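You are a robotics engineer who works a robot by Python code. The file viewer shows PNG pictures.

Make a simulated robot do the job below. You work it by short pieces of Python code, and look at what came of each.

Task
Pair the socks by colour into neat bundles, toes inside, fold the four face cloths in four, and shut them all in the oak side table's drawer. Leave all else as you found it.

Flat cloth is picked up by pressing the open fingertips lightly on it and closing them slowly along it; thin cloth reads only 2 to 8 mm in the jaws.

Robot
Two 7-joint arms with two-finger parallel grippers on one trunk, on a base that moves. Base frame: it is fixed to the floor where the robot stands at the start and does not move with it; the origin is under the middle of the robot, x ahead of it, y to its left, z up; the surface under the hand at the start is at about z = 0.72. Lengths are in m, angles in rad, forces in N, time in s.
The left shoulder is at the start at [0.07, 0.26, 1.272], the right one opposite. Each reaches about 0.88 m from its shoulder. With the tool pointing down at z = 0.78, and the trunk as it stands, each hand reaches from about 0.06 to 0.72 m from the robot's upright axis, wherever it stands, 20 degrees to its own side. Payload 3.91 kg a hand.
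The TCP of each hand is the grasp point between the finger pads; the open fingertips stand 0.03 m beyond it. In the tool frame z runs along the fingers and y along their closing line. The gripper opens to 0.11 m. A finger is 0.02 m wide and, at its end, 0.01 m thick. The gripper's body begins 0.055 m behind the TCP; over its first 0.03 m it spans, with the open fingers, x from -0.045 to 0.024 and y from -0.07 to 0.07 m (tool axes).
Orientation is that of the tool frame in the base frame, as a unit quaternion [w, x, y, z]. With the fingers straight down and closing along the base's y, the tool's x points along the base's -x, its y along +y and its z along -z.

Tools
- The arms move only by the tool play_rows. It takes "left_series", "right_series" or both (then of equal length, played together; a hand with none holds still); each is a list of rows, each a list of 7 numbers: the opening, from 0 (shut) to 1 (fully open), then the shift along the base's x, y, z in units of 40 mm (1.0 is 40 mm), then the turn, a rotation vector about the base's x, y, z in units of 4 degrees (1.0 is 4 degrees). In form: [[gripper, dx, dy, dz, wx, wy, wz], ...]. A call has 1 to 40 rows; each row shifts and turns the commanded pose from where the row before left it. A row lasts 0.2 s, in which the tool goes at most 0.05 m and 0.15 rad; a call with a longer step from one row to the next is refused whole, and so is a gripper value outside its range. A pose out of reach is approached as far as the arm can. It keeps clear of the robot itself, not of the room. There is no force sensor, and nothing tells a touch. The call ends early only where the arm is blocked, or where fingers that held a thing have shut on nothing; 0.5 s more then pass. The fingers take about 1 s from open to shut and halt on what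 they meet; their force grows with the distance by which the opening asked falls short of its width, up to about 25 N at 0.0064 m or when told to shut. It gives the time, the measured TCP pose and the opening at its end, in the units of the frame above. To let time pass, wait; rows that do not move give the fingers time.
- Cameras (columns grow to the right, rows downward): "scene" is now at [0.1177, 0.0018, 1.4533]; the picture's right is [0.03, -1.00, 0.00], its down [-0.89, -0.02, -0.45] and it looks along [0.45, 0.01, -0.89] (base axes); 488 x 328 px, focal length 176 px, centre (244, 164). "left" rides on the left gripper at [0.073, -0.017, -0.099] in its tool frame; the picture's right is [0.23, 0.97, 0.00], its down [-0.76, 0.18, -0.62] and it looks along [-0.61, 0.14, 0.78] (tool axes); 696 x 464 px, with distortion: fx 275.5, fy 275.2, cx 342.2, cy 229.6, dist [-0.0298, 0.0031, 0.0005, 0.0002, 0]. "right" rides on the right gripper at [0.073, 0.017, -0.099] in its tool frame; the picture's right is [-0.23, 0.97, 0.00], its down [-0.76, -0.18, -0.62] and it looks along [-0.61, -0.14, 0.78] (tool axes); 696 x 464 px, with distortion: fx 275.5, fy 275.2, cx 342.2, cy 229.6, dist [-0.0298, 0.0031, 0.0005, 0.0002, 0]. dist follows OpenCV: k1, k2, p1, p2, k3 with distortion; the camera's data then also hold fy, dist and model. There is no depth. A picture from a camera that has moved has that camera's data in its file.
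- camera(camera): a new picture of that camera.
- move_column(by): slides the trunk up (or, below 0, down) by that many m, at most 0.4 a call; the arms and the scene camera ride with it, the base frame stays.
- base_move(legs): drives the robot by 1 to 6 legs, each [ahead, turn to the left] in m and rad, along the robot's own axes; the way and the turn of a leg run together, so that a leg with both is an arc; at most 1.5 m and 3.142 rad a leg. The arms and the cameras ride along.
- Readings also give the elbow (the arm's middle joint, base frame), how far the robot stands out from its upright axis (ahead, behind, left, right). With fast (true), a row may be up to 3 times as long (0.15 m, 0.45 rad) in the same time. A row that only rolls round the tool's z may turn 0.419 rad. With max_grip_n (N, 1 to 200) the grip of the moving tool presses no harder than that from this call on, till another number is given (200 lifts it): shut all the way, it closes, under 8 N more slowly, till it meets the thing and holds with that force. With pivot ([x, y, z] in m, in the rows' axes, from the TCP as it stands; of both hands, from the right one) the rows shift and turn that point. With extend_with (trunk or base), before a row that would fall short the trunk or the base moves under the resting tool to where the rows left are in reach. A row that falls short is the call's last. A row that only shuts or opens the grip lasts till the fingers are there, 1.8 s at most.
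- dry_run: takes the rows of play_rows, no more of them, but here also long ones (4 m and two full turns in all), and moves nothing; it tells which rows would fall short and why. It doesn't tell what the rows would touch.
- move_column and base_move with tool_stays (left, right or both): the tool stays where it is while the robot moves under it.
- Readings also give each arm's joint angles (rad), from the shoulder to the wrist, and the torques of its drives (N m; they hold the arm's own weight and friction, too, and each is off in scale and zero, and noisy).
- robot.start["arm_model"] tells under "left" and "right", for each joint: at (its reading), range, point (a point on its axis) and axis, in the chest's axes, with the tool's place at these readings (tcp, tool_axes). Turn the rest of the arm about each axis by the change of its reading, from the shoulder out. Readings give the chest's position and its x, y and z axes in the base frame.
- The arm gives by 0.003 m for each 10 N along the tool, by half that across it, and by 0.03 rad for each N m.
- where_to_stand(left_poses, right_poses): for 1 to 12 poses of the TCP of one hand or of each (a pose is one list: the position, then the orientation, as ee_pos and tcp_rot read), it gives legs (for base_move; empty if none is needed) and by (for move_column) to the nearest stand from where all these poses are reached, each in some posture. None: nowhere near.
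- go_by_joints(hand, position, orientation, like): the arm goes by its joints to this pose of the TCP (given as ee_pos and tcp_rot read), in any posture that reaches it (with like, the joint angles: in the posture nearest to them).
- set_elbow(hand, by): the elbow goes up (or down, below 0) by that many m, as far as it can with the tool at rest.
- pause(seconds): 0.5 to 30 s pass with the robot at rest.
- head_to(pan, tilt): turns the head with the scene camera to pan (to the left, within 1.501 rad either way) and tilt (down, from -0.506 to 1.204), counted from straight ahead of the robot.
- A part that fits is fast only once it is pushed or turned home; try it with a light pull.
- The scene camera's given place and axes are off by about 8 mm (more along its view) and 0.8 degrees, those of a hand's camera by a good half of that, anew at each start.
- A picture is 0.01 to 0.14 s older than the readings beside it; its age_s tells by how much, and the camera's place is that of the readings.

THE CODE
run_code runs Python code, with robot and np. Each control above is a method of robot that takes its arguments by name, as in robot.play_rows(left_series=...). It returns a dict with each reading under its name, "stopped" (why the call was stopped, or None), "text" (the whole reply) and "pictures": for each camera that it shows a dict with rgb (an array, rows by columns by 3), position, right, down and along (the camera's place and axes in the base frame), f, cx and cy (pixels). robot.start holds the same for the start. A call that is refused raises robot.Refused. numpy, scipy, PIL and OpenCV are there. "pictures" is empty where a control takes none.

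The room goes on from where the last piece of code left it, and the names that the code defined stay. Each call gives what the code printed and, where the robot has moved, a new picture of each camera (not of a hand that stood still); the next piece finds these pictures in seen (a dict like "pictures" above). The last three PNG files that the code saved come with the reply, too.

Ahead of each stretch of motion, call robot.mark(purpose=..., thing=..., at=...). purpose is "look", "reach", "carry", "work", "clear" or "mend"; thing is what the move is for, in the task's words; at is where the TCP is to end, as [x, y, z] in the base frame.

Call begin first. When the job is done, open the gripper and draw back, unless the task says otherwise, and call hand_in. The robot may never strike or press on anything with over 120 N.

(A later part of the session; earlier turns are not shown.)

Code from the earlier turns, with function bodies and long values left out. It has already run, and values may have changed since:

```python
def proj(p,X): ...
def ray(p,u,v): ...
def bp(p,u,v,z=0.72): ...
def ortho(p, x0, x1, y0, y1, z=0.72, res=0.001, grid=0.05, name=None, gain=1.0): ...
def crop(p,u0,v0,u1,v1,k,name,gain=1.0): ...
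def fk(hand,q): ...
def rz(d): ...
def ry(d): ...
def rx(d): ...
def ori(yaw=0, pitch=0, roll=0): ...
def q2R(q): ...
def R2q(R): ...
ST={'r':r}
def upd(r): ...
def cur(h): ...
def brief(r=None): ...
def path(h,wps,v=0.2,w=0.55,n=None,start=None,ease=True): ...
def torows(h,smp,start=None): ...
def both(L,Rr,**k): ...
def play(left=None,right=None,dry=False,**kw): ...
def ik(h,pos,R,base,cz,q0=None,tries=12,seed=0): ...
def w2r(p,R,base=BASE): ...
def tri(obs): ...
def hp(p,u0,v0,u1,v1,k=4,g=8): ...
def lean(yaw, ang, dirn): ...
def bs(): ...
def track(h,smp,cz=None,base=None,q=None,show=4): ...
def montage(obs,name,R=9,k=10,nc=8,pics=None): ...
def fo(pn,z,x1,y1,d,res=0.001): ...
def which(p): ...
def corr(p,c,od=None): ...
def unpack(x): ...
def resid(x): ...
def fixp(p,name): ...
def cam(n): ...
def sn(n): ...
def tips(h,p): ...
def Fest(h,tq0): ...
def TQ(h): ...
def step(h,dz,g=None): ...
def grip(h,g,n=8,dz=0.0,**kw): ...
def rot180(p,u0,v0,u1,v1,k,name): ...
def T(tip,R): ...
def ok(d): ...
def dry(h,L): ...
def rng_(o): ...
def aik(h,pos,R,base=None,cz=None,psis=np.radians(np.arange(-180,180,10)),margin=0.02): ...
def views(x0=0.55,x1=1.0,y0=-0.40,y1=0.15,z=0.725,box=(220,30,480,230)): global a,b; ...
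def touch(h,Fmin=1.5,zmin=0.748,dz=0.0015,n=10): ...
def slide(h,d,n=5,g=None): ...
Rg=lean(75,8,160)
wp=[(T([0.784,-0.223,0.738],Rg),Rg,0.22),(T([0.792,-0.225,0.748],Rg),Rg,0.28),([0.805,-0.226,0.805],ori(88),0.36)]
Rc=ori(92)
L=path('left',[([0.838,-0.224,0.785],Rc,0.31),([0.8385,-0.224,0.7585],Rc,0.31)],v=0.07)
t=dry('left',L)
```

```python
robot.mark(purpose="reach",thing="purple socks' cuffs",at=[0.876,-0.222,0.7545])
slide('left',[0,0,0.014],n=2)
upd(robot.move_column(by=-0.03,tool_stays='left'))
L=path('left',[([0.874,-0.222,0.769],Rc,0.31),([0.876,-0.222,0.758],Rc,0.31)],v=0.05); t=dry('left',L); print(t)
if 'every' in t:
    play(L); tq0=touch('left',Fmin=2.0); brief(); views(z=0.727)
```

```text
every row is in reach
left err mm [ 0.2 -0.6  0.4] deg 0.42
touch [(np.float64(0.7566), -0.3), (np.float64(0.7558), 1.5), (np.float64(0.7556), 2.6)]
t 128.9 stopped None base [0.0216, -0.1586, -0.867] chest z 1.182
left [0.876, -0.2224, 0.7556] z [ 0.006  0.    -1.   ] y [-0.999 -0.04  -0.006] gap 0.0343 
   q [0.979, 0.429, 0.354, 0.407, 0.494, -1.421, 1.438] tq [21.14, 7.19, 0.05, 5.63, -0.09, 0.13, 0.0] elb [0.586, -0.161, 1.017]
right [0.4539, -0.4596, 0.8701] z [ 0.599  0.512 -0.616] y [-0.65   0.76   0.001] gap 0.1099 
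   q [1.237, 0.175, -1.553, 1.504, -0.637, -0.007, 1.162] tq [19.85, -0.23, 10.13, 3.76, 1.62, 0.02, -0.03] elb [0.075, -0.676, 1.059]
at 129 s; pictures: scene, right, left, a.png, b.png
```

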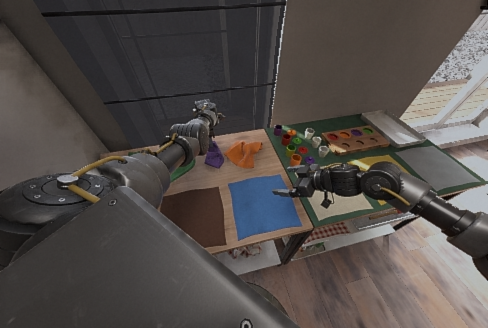

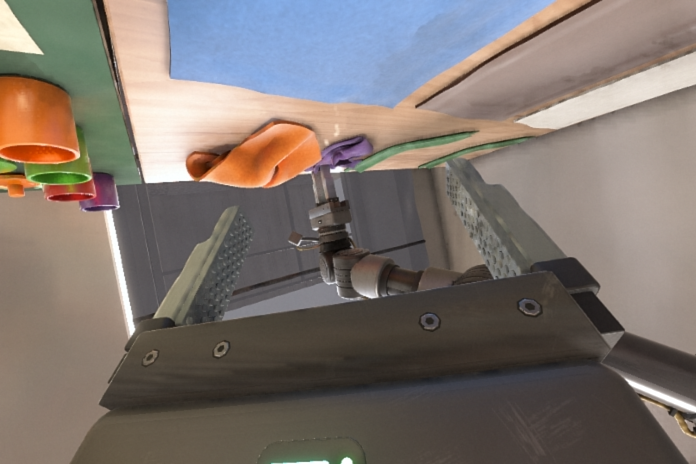

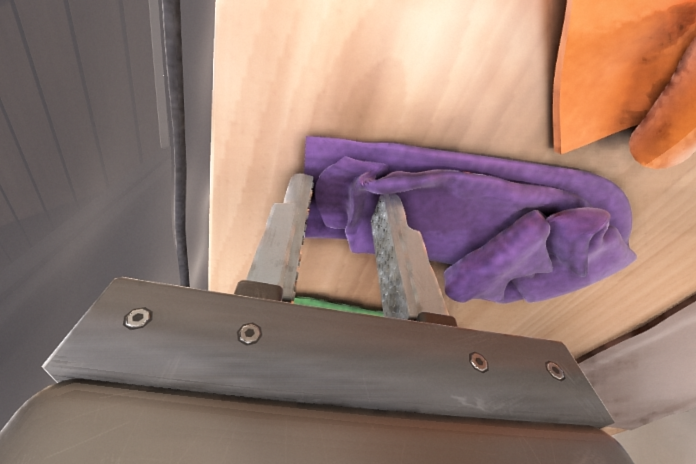

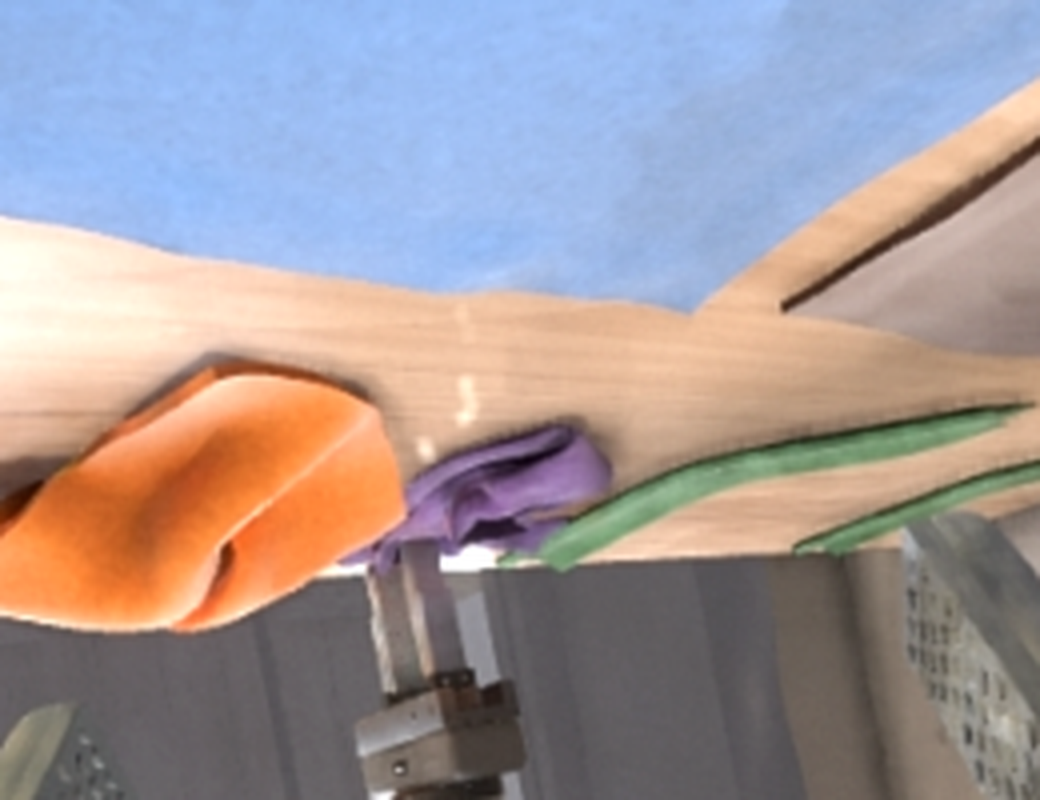

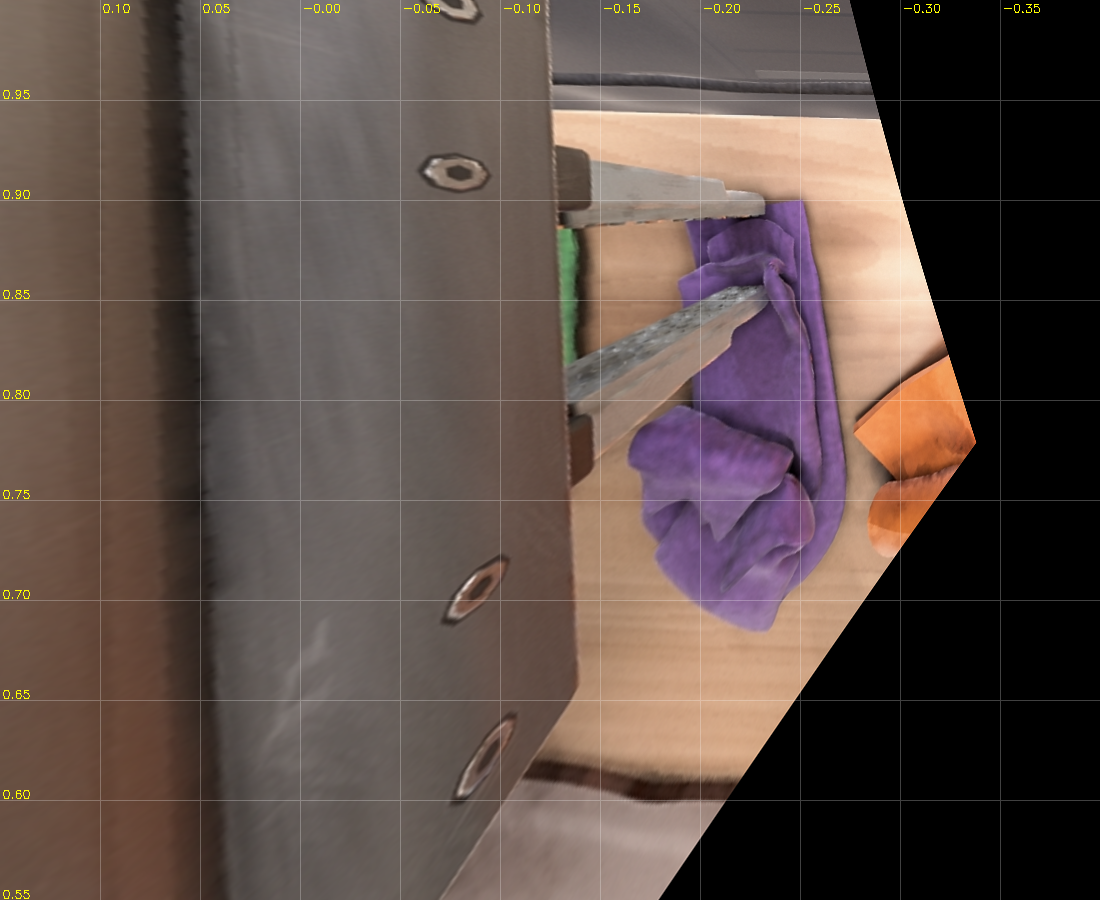

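```python
robot.mark(purpose="work",thing="purple socks' cuffs",at=[0.872,-0.222,0.7545])
step('left',-0.001)
grip('left',0,n=6); brief(); views(z=0.727)
```

```text
t 136.6 stopped None base [0.0216, -0.1586, -0.867] chest z 1.182
left [0.8764, -0.2219, 0.7552] z [ 0.004 -0.007 -1.   ] y [-0.999 -0.034 -0.004] gap 0.0046 
   q [0.983, 0.433, 0.363, 0.396, 0.487, -1.414, 1.436] tq [20.28, 7.27, -0.44, 5.49, -0.08, 0.27, -0.08] elb [0.587, -0.16, 1.018]
right [0.4536, -0.4596, 0.8703] z [ 0.6    0.51  -0.617] y [-0.647  0.762  0.   ] gap 0.1099 
   q [1.237, 0.176, -1.553, 1.504, -0.637, -0.007, 1.162] tq [19.84, -0.13, 10.19, 3.72, 1.64, 0.05, -0.02] elb [0.075, -0.676, 1.059]
at 137 s; pictures: scene, left, a.png, b.png
```

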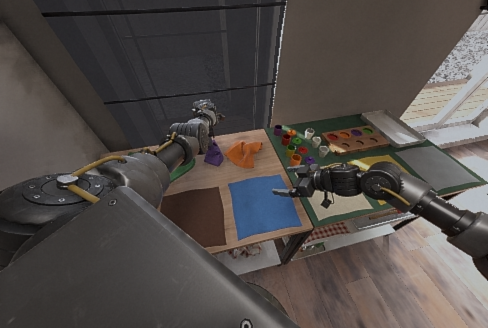

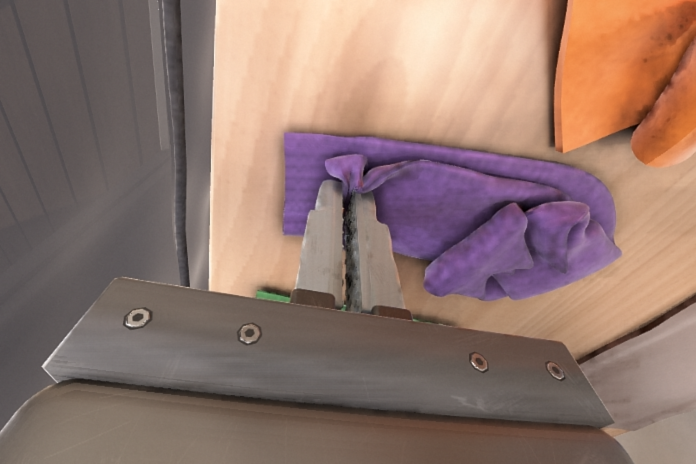

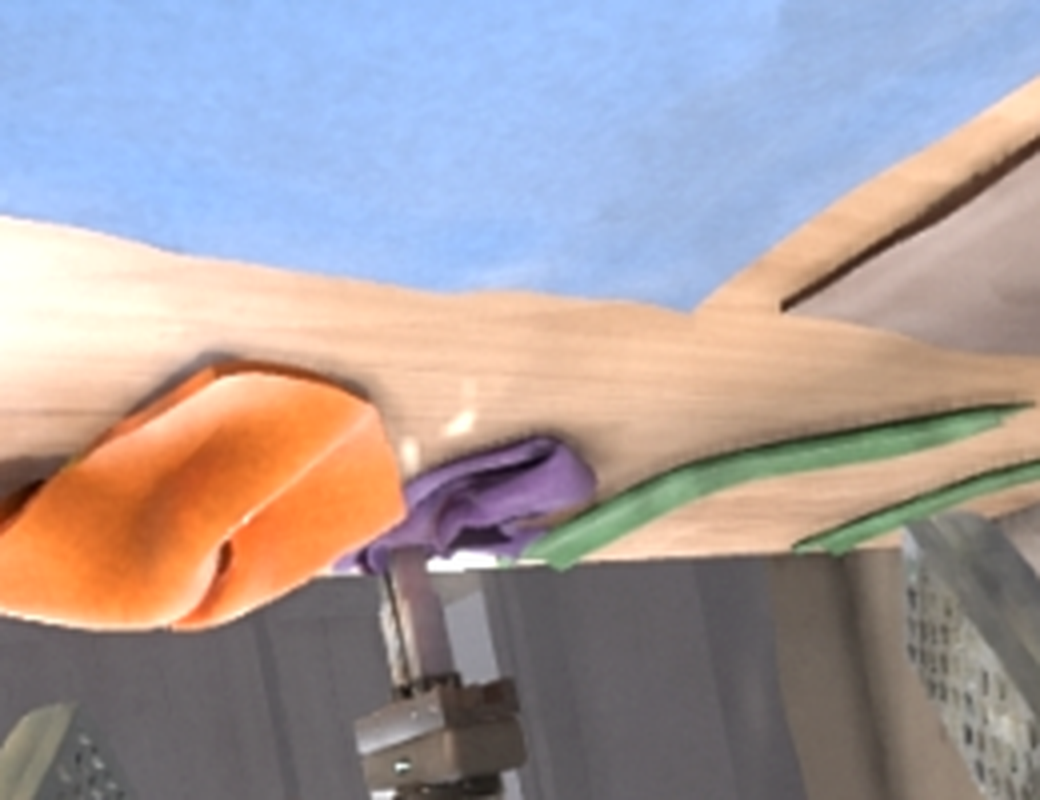

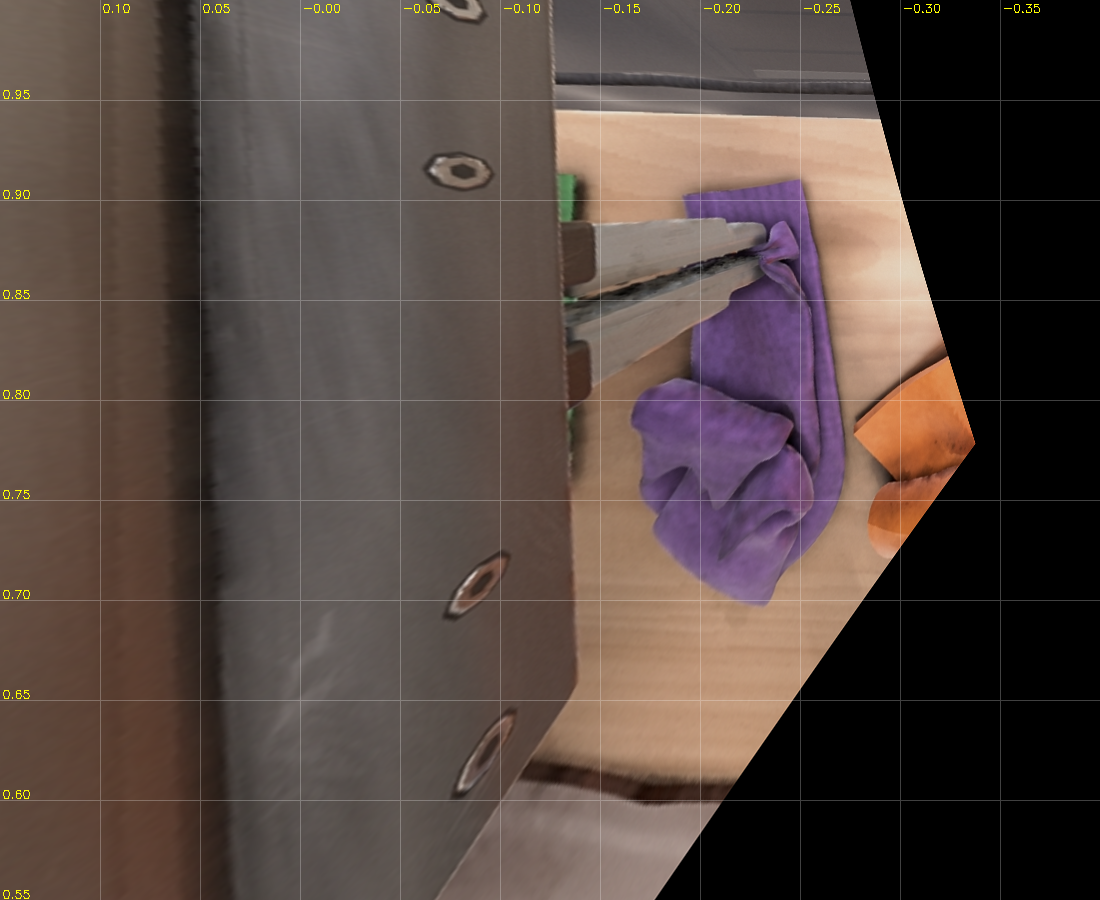

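```python
Ra_,Rb_,Rc_=lean(92,10,0),lean(90,22,0),lean(88,35,0)
wp=[(T([0.858,-0.220,0.760],Ra_),Ra_),(T([0.815,-0.216,0.787],Rb_),Rb_),(T([0.780,-0.212,0.778],Rc_),Rc_),(T([0.762,-0.210,0.758],Rc_),Rc_)]
L=path('left',wp,v=0.07,w=0.5); t=dry('left',L); print(t); track('left',L,show=4)
if 'every' in t:
    play(L); brief(); views(z=0.735)
```

```text
every row is in reach
0 [ 0.875 -0.222  0.759] [ 0.94  0.42  0.36  0.5   0.54 -1.46  1.39] [ 0.58 -0.16  1.  ]
4 [ 0.846 -0.219  0.796] [ 0.66  0.39  0.18  1.11  0.79 -1.68  1.32] [ 0.53 -0.13  0.93]
8 [ 0.798 -0.215  0.814] [ 0.42  0.45 -0.01  1.53  0.92 -1.74  1.42] [ 0.5  -0.07  0.88]
12 [ 0.753 -0.211  0.794] [ 0.22  0.5  -0.18  1.76  1.03 -1.58  1.55] [ 0.47 -0.01  0.86]
14 [ 0.745 -0.21   0.783] [ 0.2   0.48 -0.18  1.76  1.03 -1.55  1.55] [ 0.46 -0.01  0.86]
left err mm [-0.7  0.  -2.9] deg 0.53
t 140.1 stopped None base [0.0216, -0.1586, -0.867] chest z 1.1819
left [0.7441, -0.21, 0.7797] z [ 0.571  0.009 -0.821] y [-0.821  0.034 -0.571] gap 0.0038 
   q [0.225, 0.487, -0.232, 1.738, 1.155, -1.553, 1.47] tq [12.99, 10.29, 4.25, 5.55, -0.05, 0.48, -0.08] elb [0.463, -0.012, 0.86]
right [0.4544, -0.4596, 0.8699] z [ 0.599  0.511 -0.616] y [-0.648  0.762  0.002] gap 0.1099 
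   q [1.237, 0.176, -1.553, 1.504, -0.637, -0.007, 1.162] tq [19.8, -0.17, 10.22, 3.76, 1.65, 0.03, -0.03] elb [0.075, -0.676, 1.059]
at 140 s; pictures: scene, left, a.png, b.png
```

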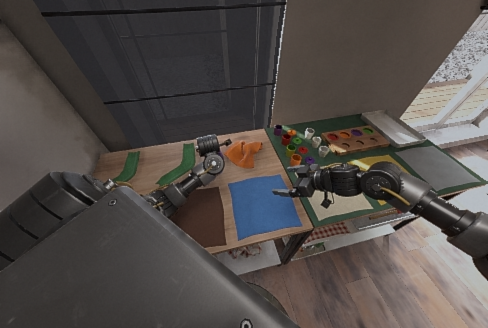

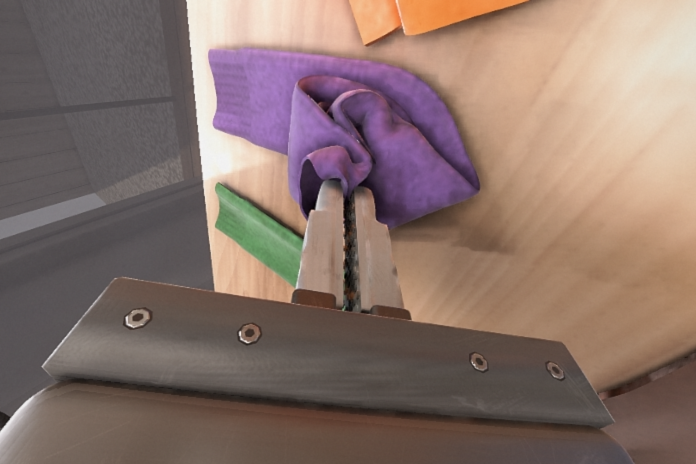

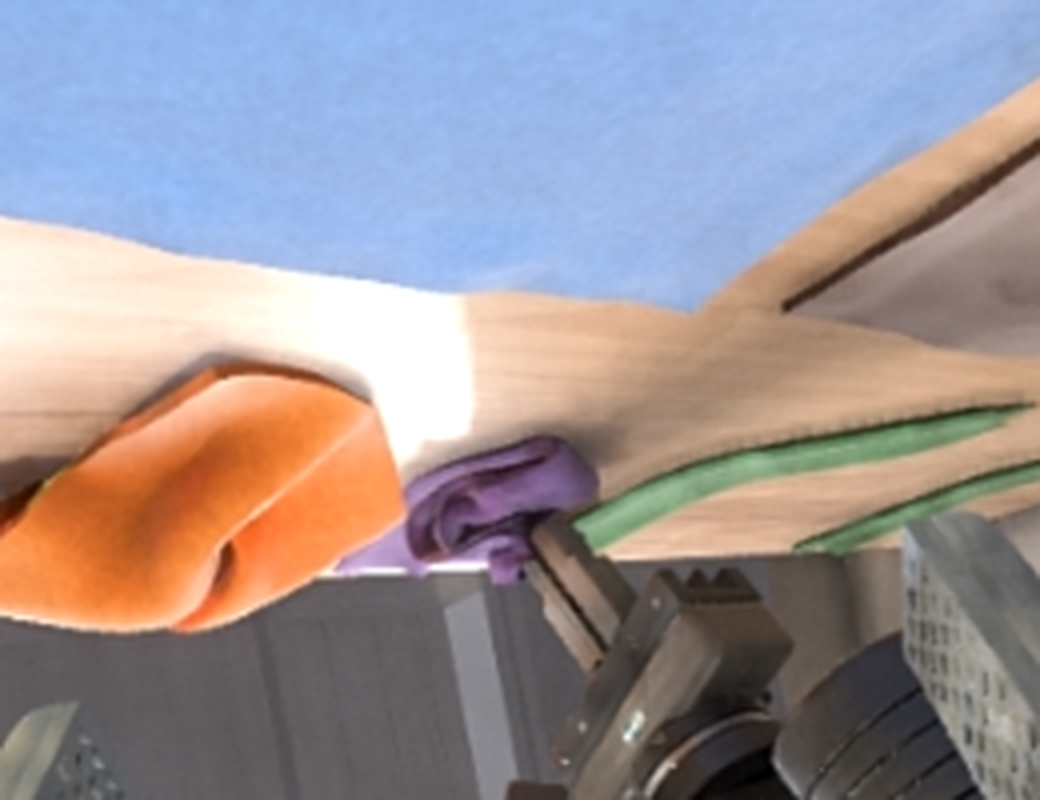

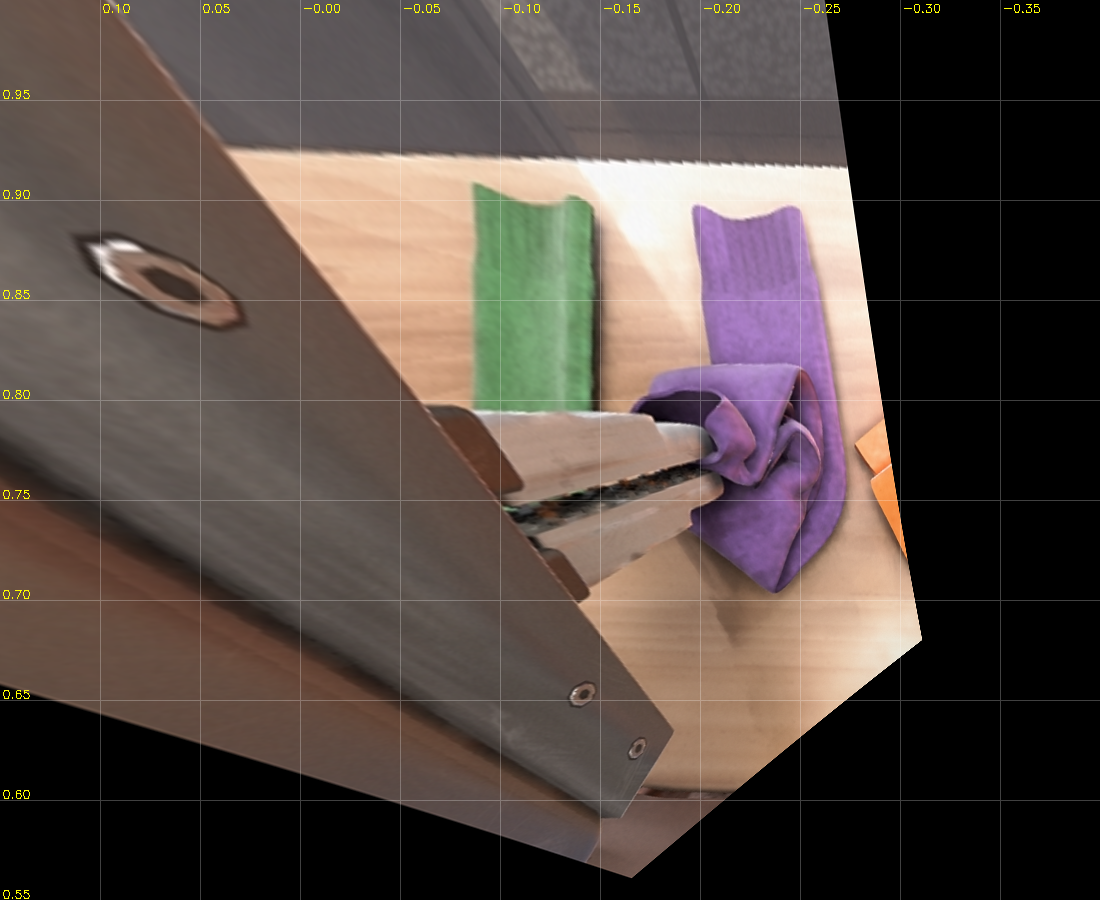

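```python
play(path('left',[(T([0.746,-0.214,0.746],Rc_),Rc_)],v=0.04))
robot.mark(purpose="clear",thing="purple socks' cuffs",at=[0.73,-0.214,0.80])
wp=[(T([0.740,-0.214,0.753],Rc_),Rc_,0.22),(T([0.727,-0.214,0.768],Rc_),Rc_,0.27),(T([0.76,-0.216,0.80],Rb_),Rb_,0.29),([0.85,-0.22,0.80],lean(92,5,0),0.29)]
L=path('left',wp,v=0.09); t=dry('left',L); print(t)
if 'every' in t:
    play(L); brief(); views(z=0.727)
```

```text
left err mm [ 0.2  0.1 -0.6] deg 0.29
every row is in reach
left err mm [ 0.7 -0.4  0.6] deg 0.2
t 145.7 stopped None base [0.0216, -0.1586, -0.867] chest z 1.1815
left [0.8507, -0.2204, 0.8006] z [ 0.086  0.    -0.996] y [-0.996 -0.038 -0.086] gap 0.0302 
   q [0.789, 0.408, 0.161, 0.899, 0.867, -1.735, 1.216] tq [21.3, 8.64, 0.5, 6.62, -0.06, 0.15, -0.01] elb [0.556, -0.145, 0.96]
right [0.4543, -0.4597, 0.8699] z [ 0.599  0.511 -0.616] y [-0.648  0.762  0.002] gap 0.1099 
   q [1.239, 0.176, -1.553, 1.504, -0.639, -0.009, 1.164] tq [19.73, -0.03, 10.27, 3.61, 1.67, 0.06, -0.05] elb [0.075, -0.676, 1.059]
at 146 s; pictures: scene, left, a.png, b.png
```

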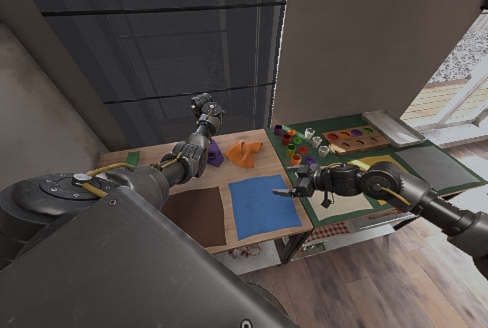

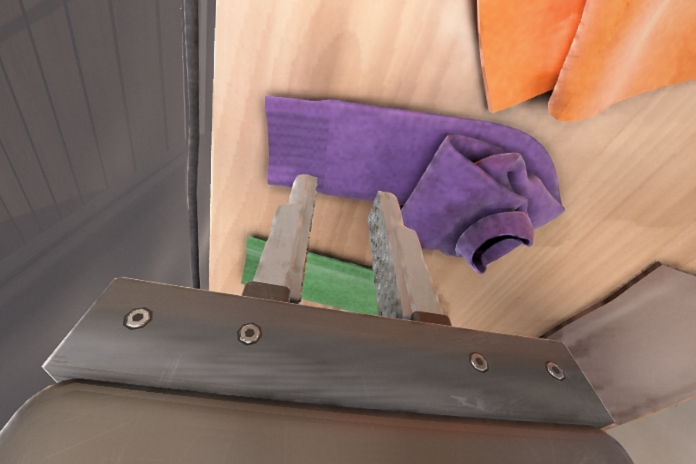

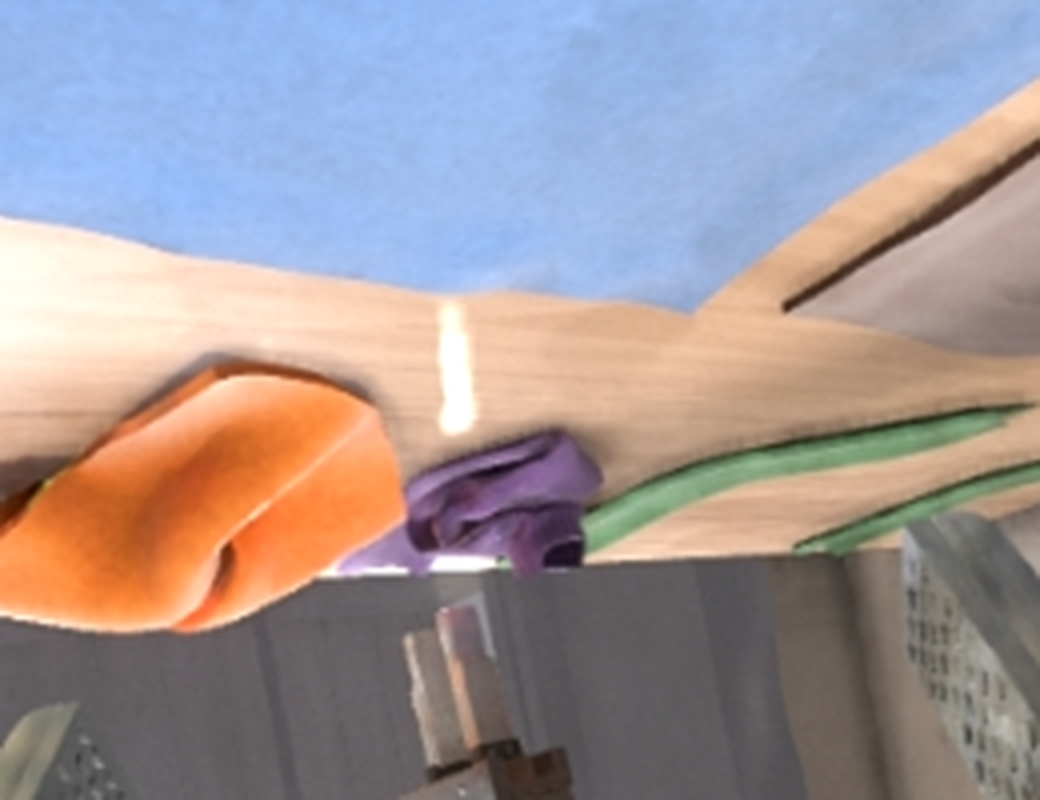

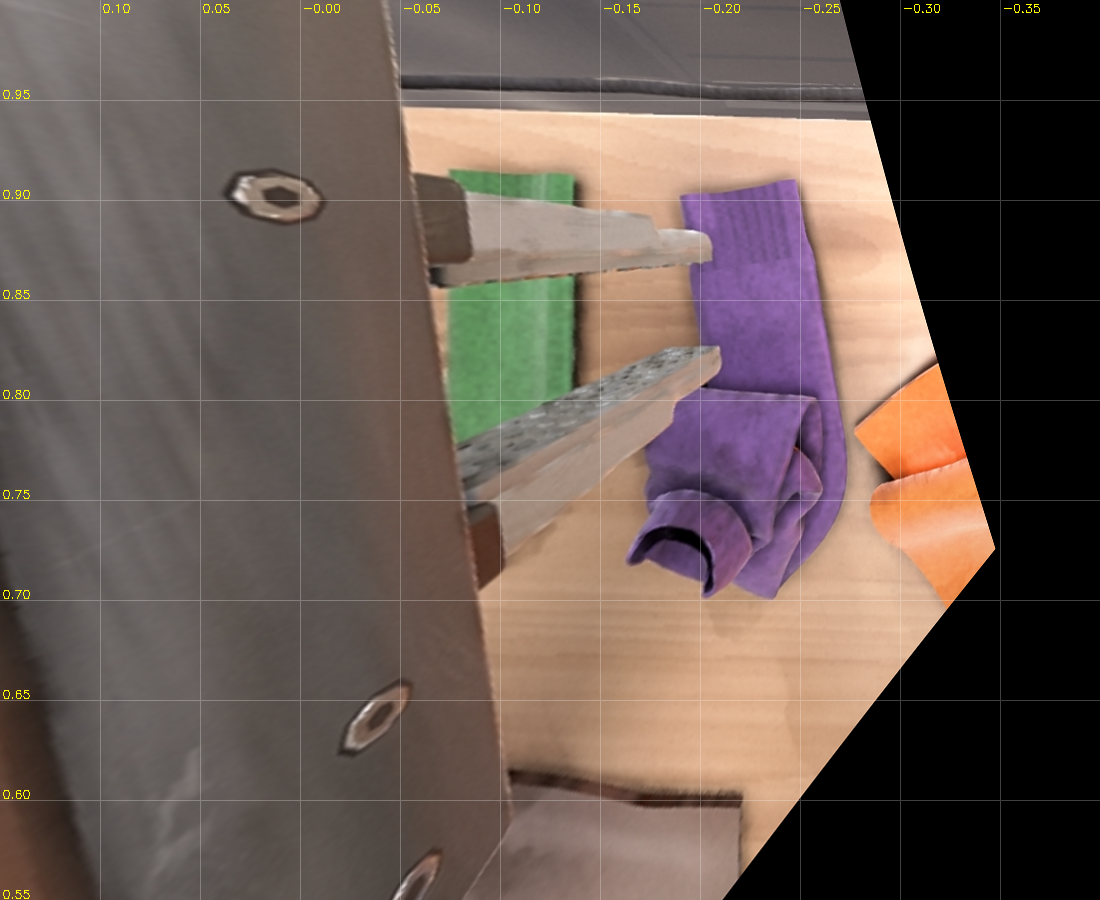

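```python
robot.mark(purpose="reach",thing="purple socks' cuffs",at=[0.884,-0.219,0.753])
Rc=ori(96)
L=path('left',[([0.880,-0.219,0.772],Rc,0.29),([0.884,-0.219,0.756],Rc,0.29)],v=0.06); t=dry('left',L); print(t)
if 'every' in t:
    play(L); tq0=touch('left',Fmin=2.0); brief(); views(z=0.724)
```

```text
every row is in reach
left err mm [-0.3  1.2 -0.5] deg 0.16
touch [(np.float64(0.7541), 0.4), (np.float64(0.7531), 0.7), (np.float64(0.7527), 2.2)]
t 149.9 stopped None base [0.0216, -0.1586, -0.867] chest z 1.1819
left [0.8836, -0.2177, 0.7527] z [ 0.003  0.    -1.   ] y [-0.995 -0.103 -0.003] gap 0.0302 
   q [1.03, 0.468, 0.353, 0.281, 0.377, -1.354, 1.595] tq [22.43, 7.22, -0.61, 6.02, -0.09, 0.2, 0.0] elb [0.597, -0.154, 1.035]
right [0.454, -0.4596, 0.8701] z [ 0.599  0.512 -0.616] y [-0.65   0.76   0.001] gap 0.1099 
   q [1.237, 0.176, -1.553, 1.504, -0.637, -0.007, 1.162] tq [19.81, -0.16, 10.2, 3.94, 1.64, 0.09, -0.05] elb [0.075, -0.676, 1.059]
at 150 s; pictures: scene, left, a.png, b.png
```

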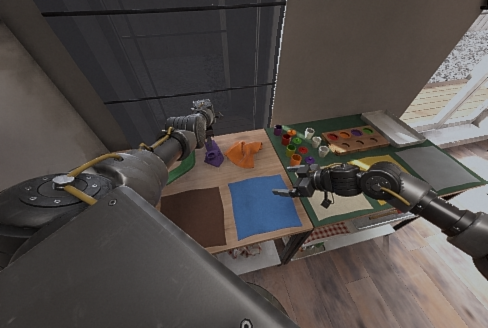

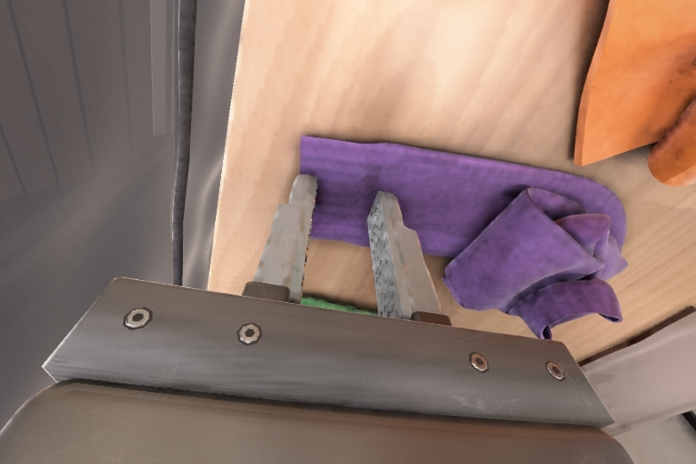

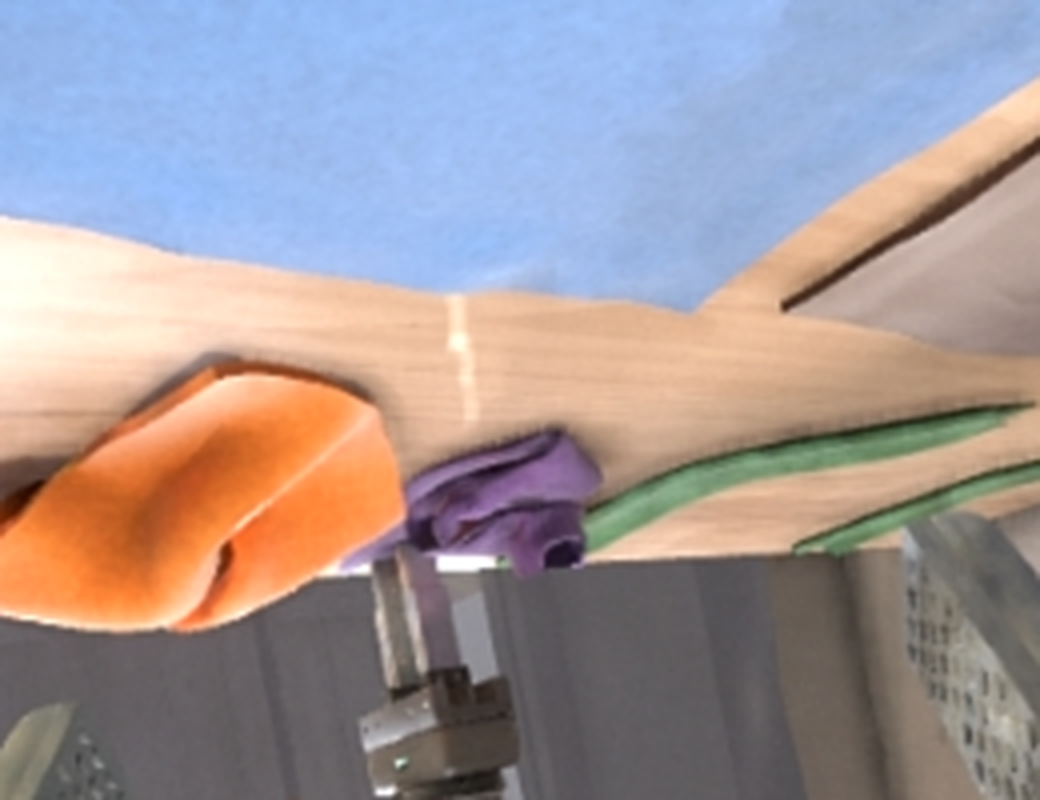

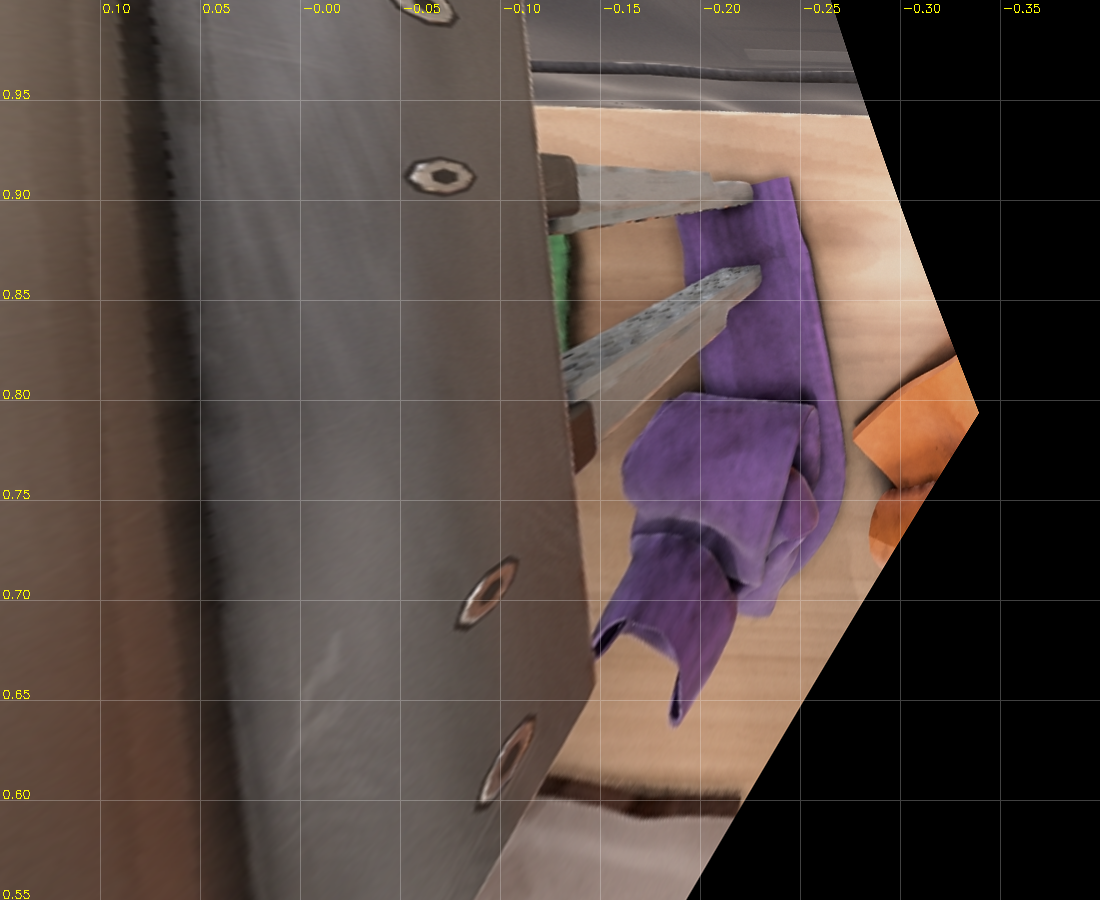

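```python
robot.mark(purpose="work",thing="purple socks' cuffs",at=[0.735,-0.226,0.775])
grip('left',0,n=5); print(ST['r']['left_finger_gap'])
if ST['r']['left_finger_gap']>0.002:
    Ra_,Rb_,Rc_=lean(94,10,0),lean(92,22,0),lean(90,35,0)
    wp=[(T([0.866,-0.220,0.762],Ra_),Ra_),(T([0.820,-0.223,0.792],Rb_),Rb_),(T([0.782,-0.225,0.786],Rc_),Rc_),(T([0.756,-0.226,0.765],Rc_),Rc_)]
    L=path('left',wp,v=0.07,w=0.5); t=dry('left',L); print(t)
    if 'every' in t: play(L)
brief(); views(z=0.735)
```

```text
0.0032
every row is in reach
left err mm [ 0.2 -0.2 -1.4] deg 0.27
t 155.9 stopped None base [0.0216, -0.1586, -0.867] chest z 1.1819
left [0.739, -0.2262, 0.7882] z [ 0.571  0.001 -0.821] y [-0.821  0.003 -0.571] gap 0.0032 
   q [0.26, 0.539, -0.34, 1.752, 1.152, -1.604, 1.604] tq [13.03, 10.37, 4.64, 5.85, 0.12, 0.53, 0.0] elb [0.48, -0.008, 0.871]
right [0.4543, -0.4597, 0.8699] z [ 0.599  0.511 -0.616] y [-0.648  0.762  0.002] gap 0.1099 
   q [1.237, 0.176, -1.553, 1.504, -0.637, -0.007, 1.162] tq [19.7, -0.21, 10.1, 3.6, 1.68, 0.02, -0.05] elb [0.075, -0.676, 1.059]
at 156 s; pictures: scene, left, a.png, b.png
```

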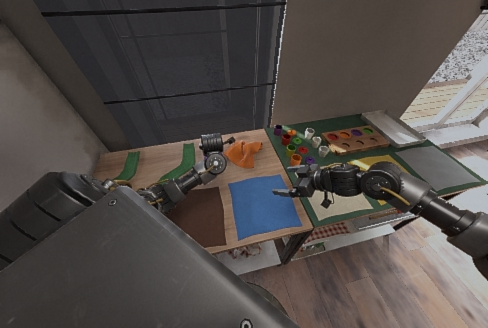

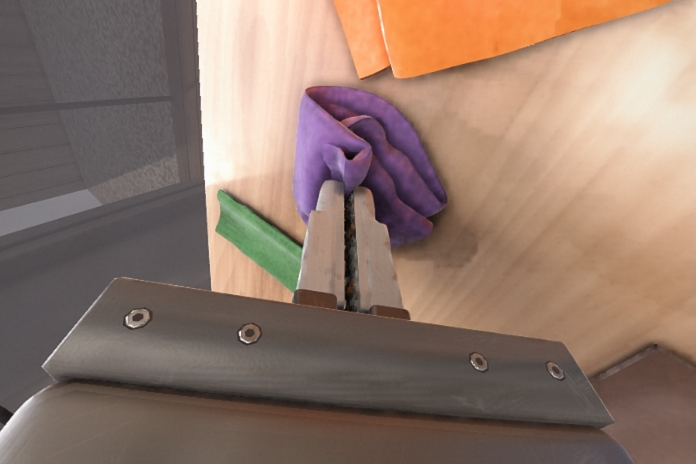

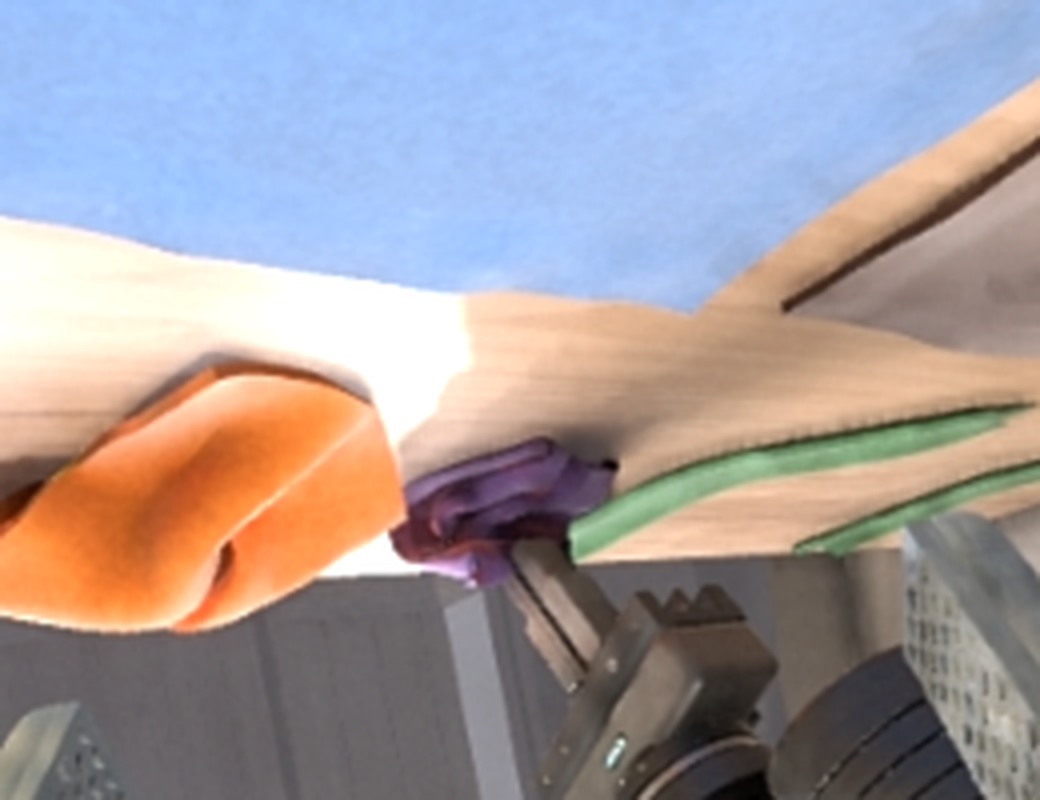

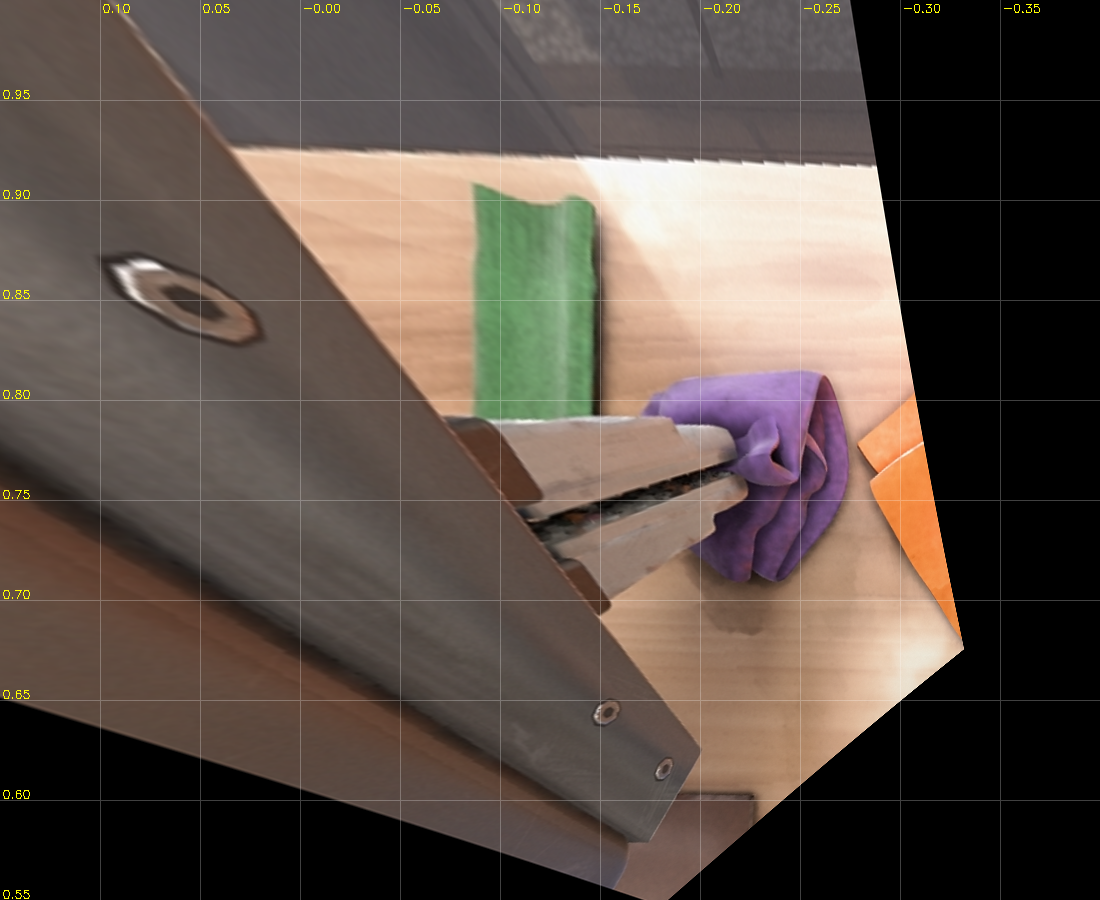

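```python
play(path('left',[(T([0.748,-0.229,0.743],Rc_),Rc_)],v=0.04))
robot.mark(purpose="clear",thing="purple socks",at=[0.74,-0.21,0.83])
wp=[(T([0.745,-0.229,0.750],Rc_),Rc_,0.18),(T([0.738,-0.229,0.754],Rc_),Rc_,0.2),(T([0.716,-0.229,0.755],Rc_),Rc_,0.2),(T([0.715,-0.227,0.785],Rc_),Rc_,0.25),([0.745,-0.20,0.85],lean(90,28,0),0.3)]
L=path('left',wp,v=0.06); t=dry('left',L); print(t)
if 'every' in t:
    play(L); brief(); views(z=0.735)
```

```text
left err mm [0.1 0.6 0.4] deg 0.13
every row is in reach
left err mm [-0.1  0.1 -0.6] deg 0.39
t 162.1 stopped None base [0.0216, -0.1586, -0.867] chest z 1.1818
left [0.7449, -0.1999, 0.8494] z [ 0.472 -0.004 -0.882] y [-0.882  0.005 -0.472] gap 0.0332 
   q [0.333, 0.721, -0.363, 1.847, 1.183, -1.929, 1.595] tq [14.15, 11.94, 5.96, 4.27, 0.03, 0.44, -0.01] elb [0.529, 0.02, 0.916]
right [0.4544, -0.4597, 0.8698] z [ 0.599  0.511 -0.616] y [-0.648  0.762  0.002] gap 0.1099 
   q [1.237, 0.176, -1.553, 1.504, -0.637, -0.007, 1.162] tq [19.76, -0.33, 10.16, 3.87, 1.64, 0.07, -0.06] elb [0.075, -0.676, 1.059]
at 162 s; pictures: scene, left, a.png, b.png
```

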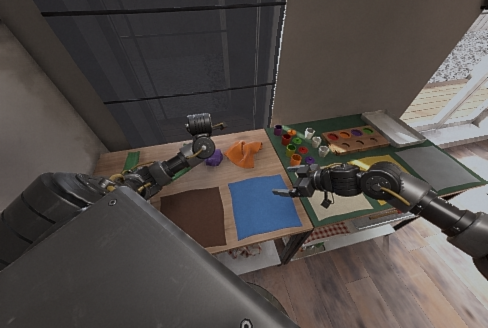

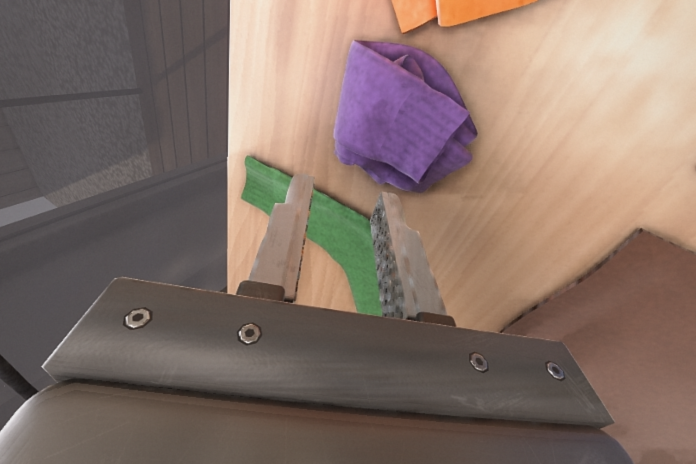

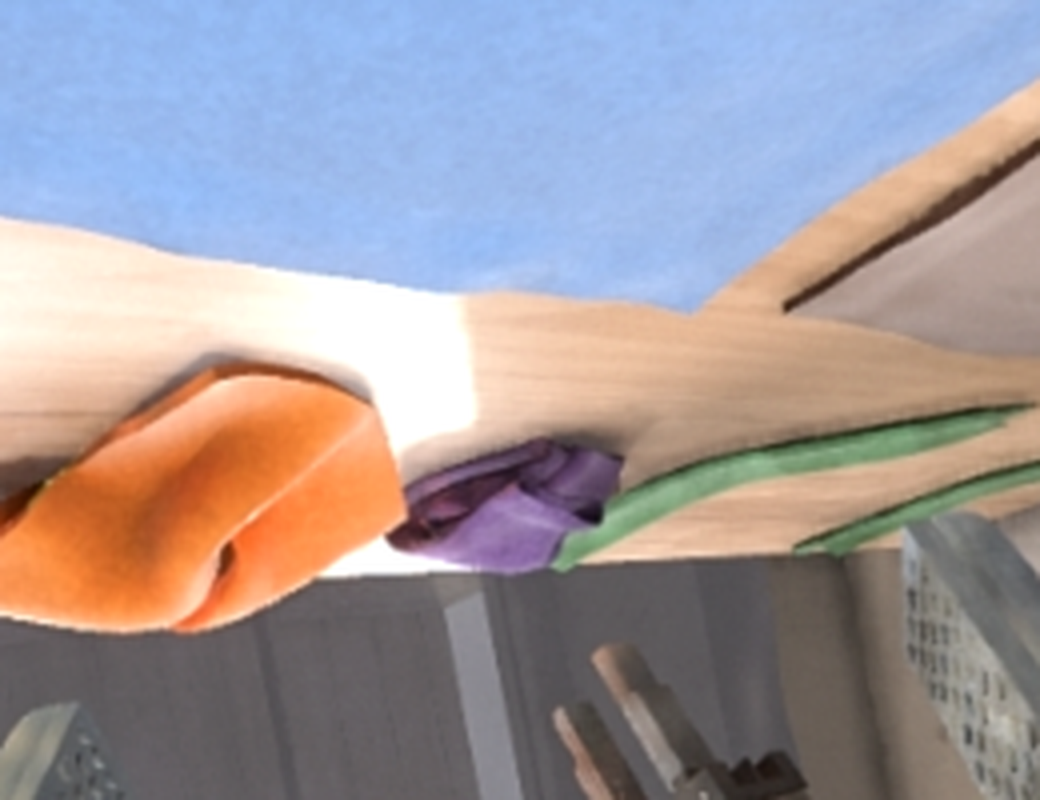

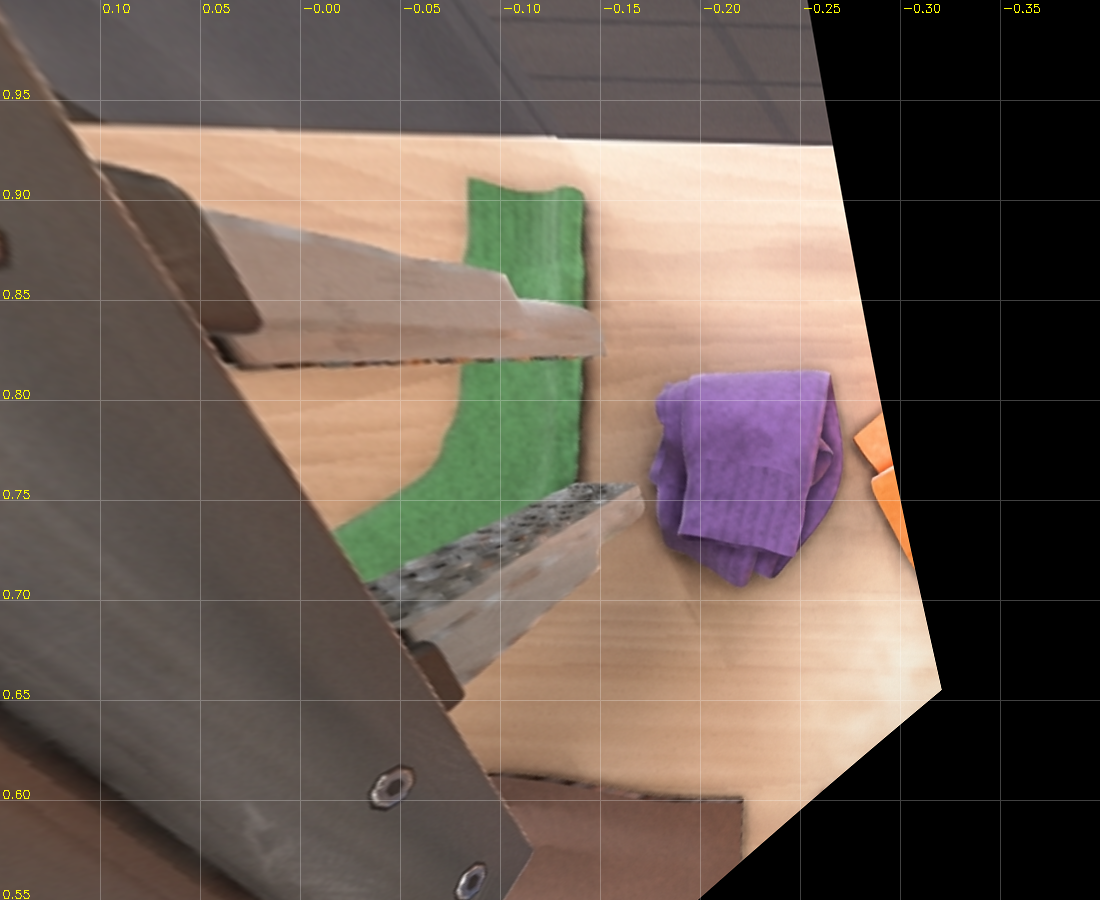

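```python
robot.mark(purpose="reach",thing="green sock",at=[0.899,0.175,0.753])
L=path('left',[([0.82,-0.03,0.88],lean(90,22,5),0.29),([0.888,0.165,0.885],lean(88,12,15),0.29)],v=0.2); t=dry('left',L); print(t); track('left',L,show=4)
if 'every' in t:
    play(L); upd(robot.move_column(by=-0.095)); brief(); views(y0=-0.15,y1=0.40,z=0.724,box=(320,60,580,260))
```

```text
every row is in reach
0 [ 0.75  -0.189  0.852] [ 0.32  0.73 -0.32  1.84  1.2  -1.94  1.55] [0.53 0.02 0.92]
4 [ 0.809 -0.058  0.878] [ 0.25  0.64  0.33  1.72  0.89 -1.96  1.2 ] [0.51 0.03 0.9 ]
8 [0.864 0.09  0.884] [ 0.38  0.74  0.69  1.3   0.74 -1.88  0.82] [0.55 0.04 0.94]
11 [0.888 0.165 0.885] [ 0.5   0.86  0.81  0.98  0.61 -1.75  0.73] [0.58 0.05 0.99]
left err mm [-0.6 -1.   1. ] deg 0.27
t 167.5 stopped None base [0.0216, -0.1586, -0.867] chest z 1.087
left [0.8877, 0.1645, 0.7918] z [ 0.201  0.058 -0.978] y [-0.979  0.04  -0.199] gap 0.0332 
   q [0.538, 0.876, 0.733, 0.925, 0.803, -1.749, 0.567] tq [10.12, 20.94, 0.7, 7.22, -0.09, 0.2, -0.1] elb [0.585, 0.051, 0.905]
right [0.4542, -0.4598, 0.7756] z [ 0.599  0.511 -0.616] y [-0.648  0.762  0.002] gap 0.1099 
   q [1.241, 0.176, -1.557, 1.504, -0.635, -0.007, 1.166] tq [19.39, -0.59, 9.69, 3.35, 1.71, 0.01, -0.1] elb [0.075, -0.676, 0.965]
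at 167 s; pictures: scene, right, left, a.png, b.png
```

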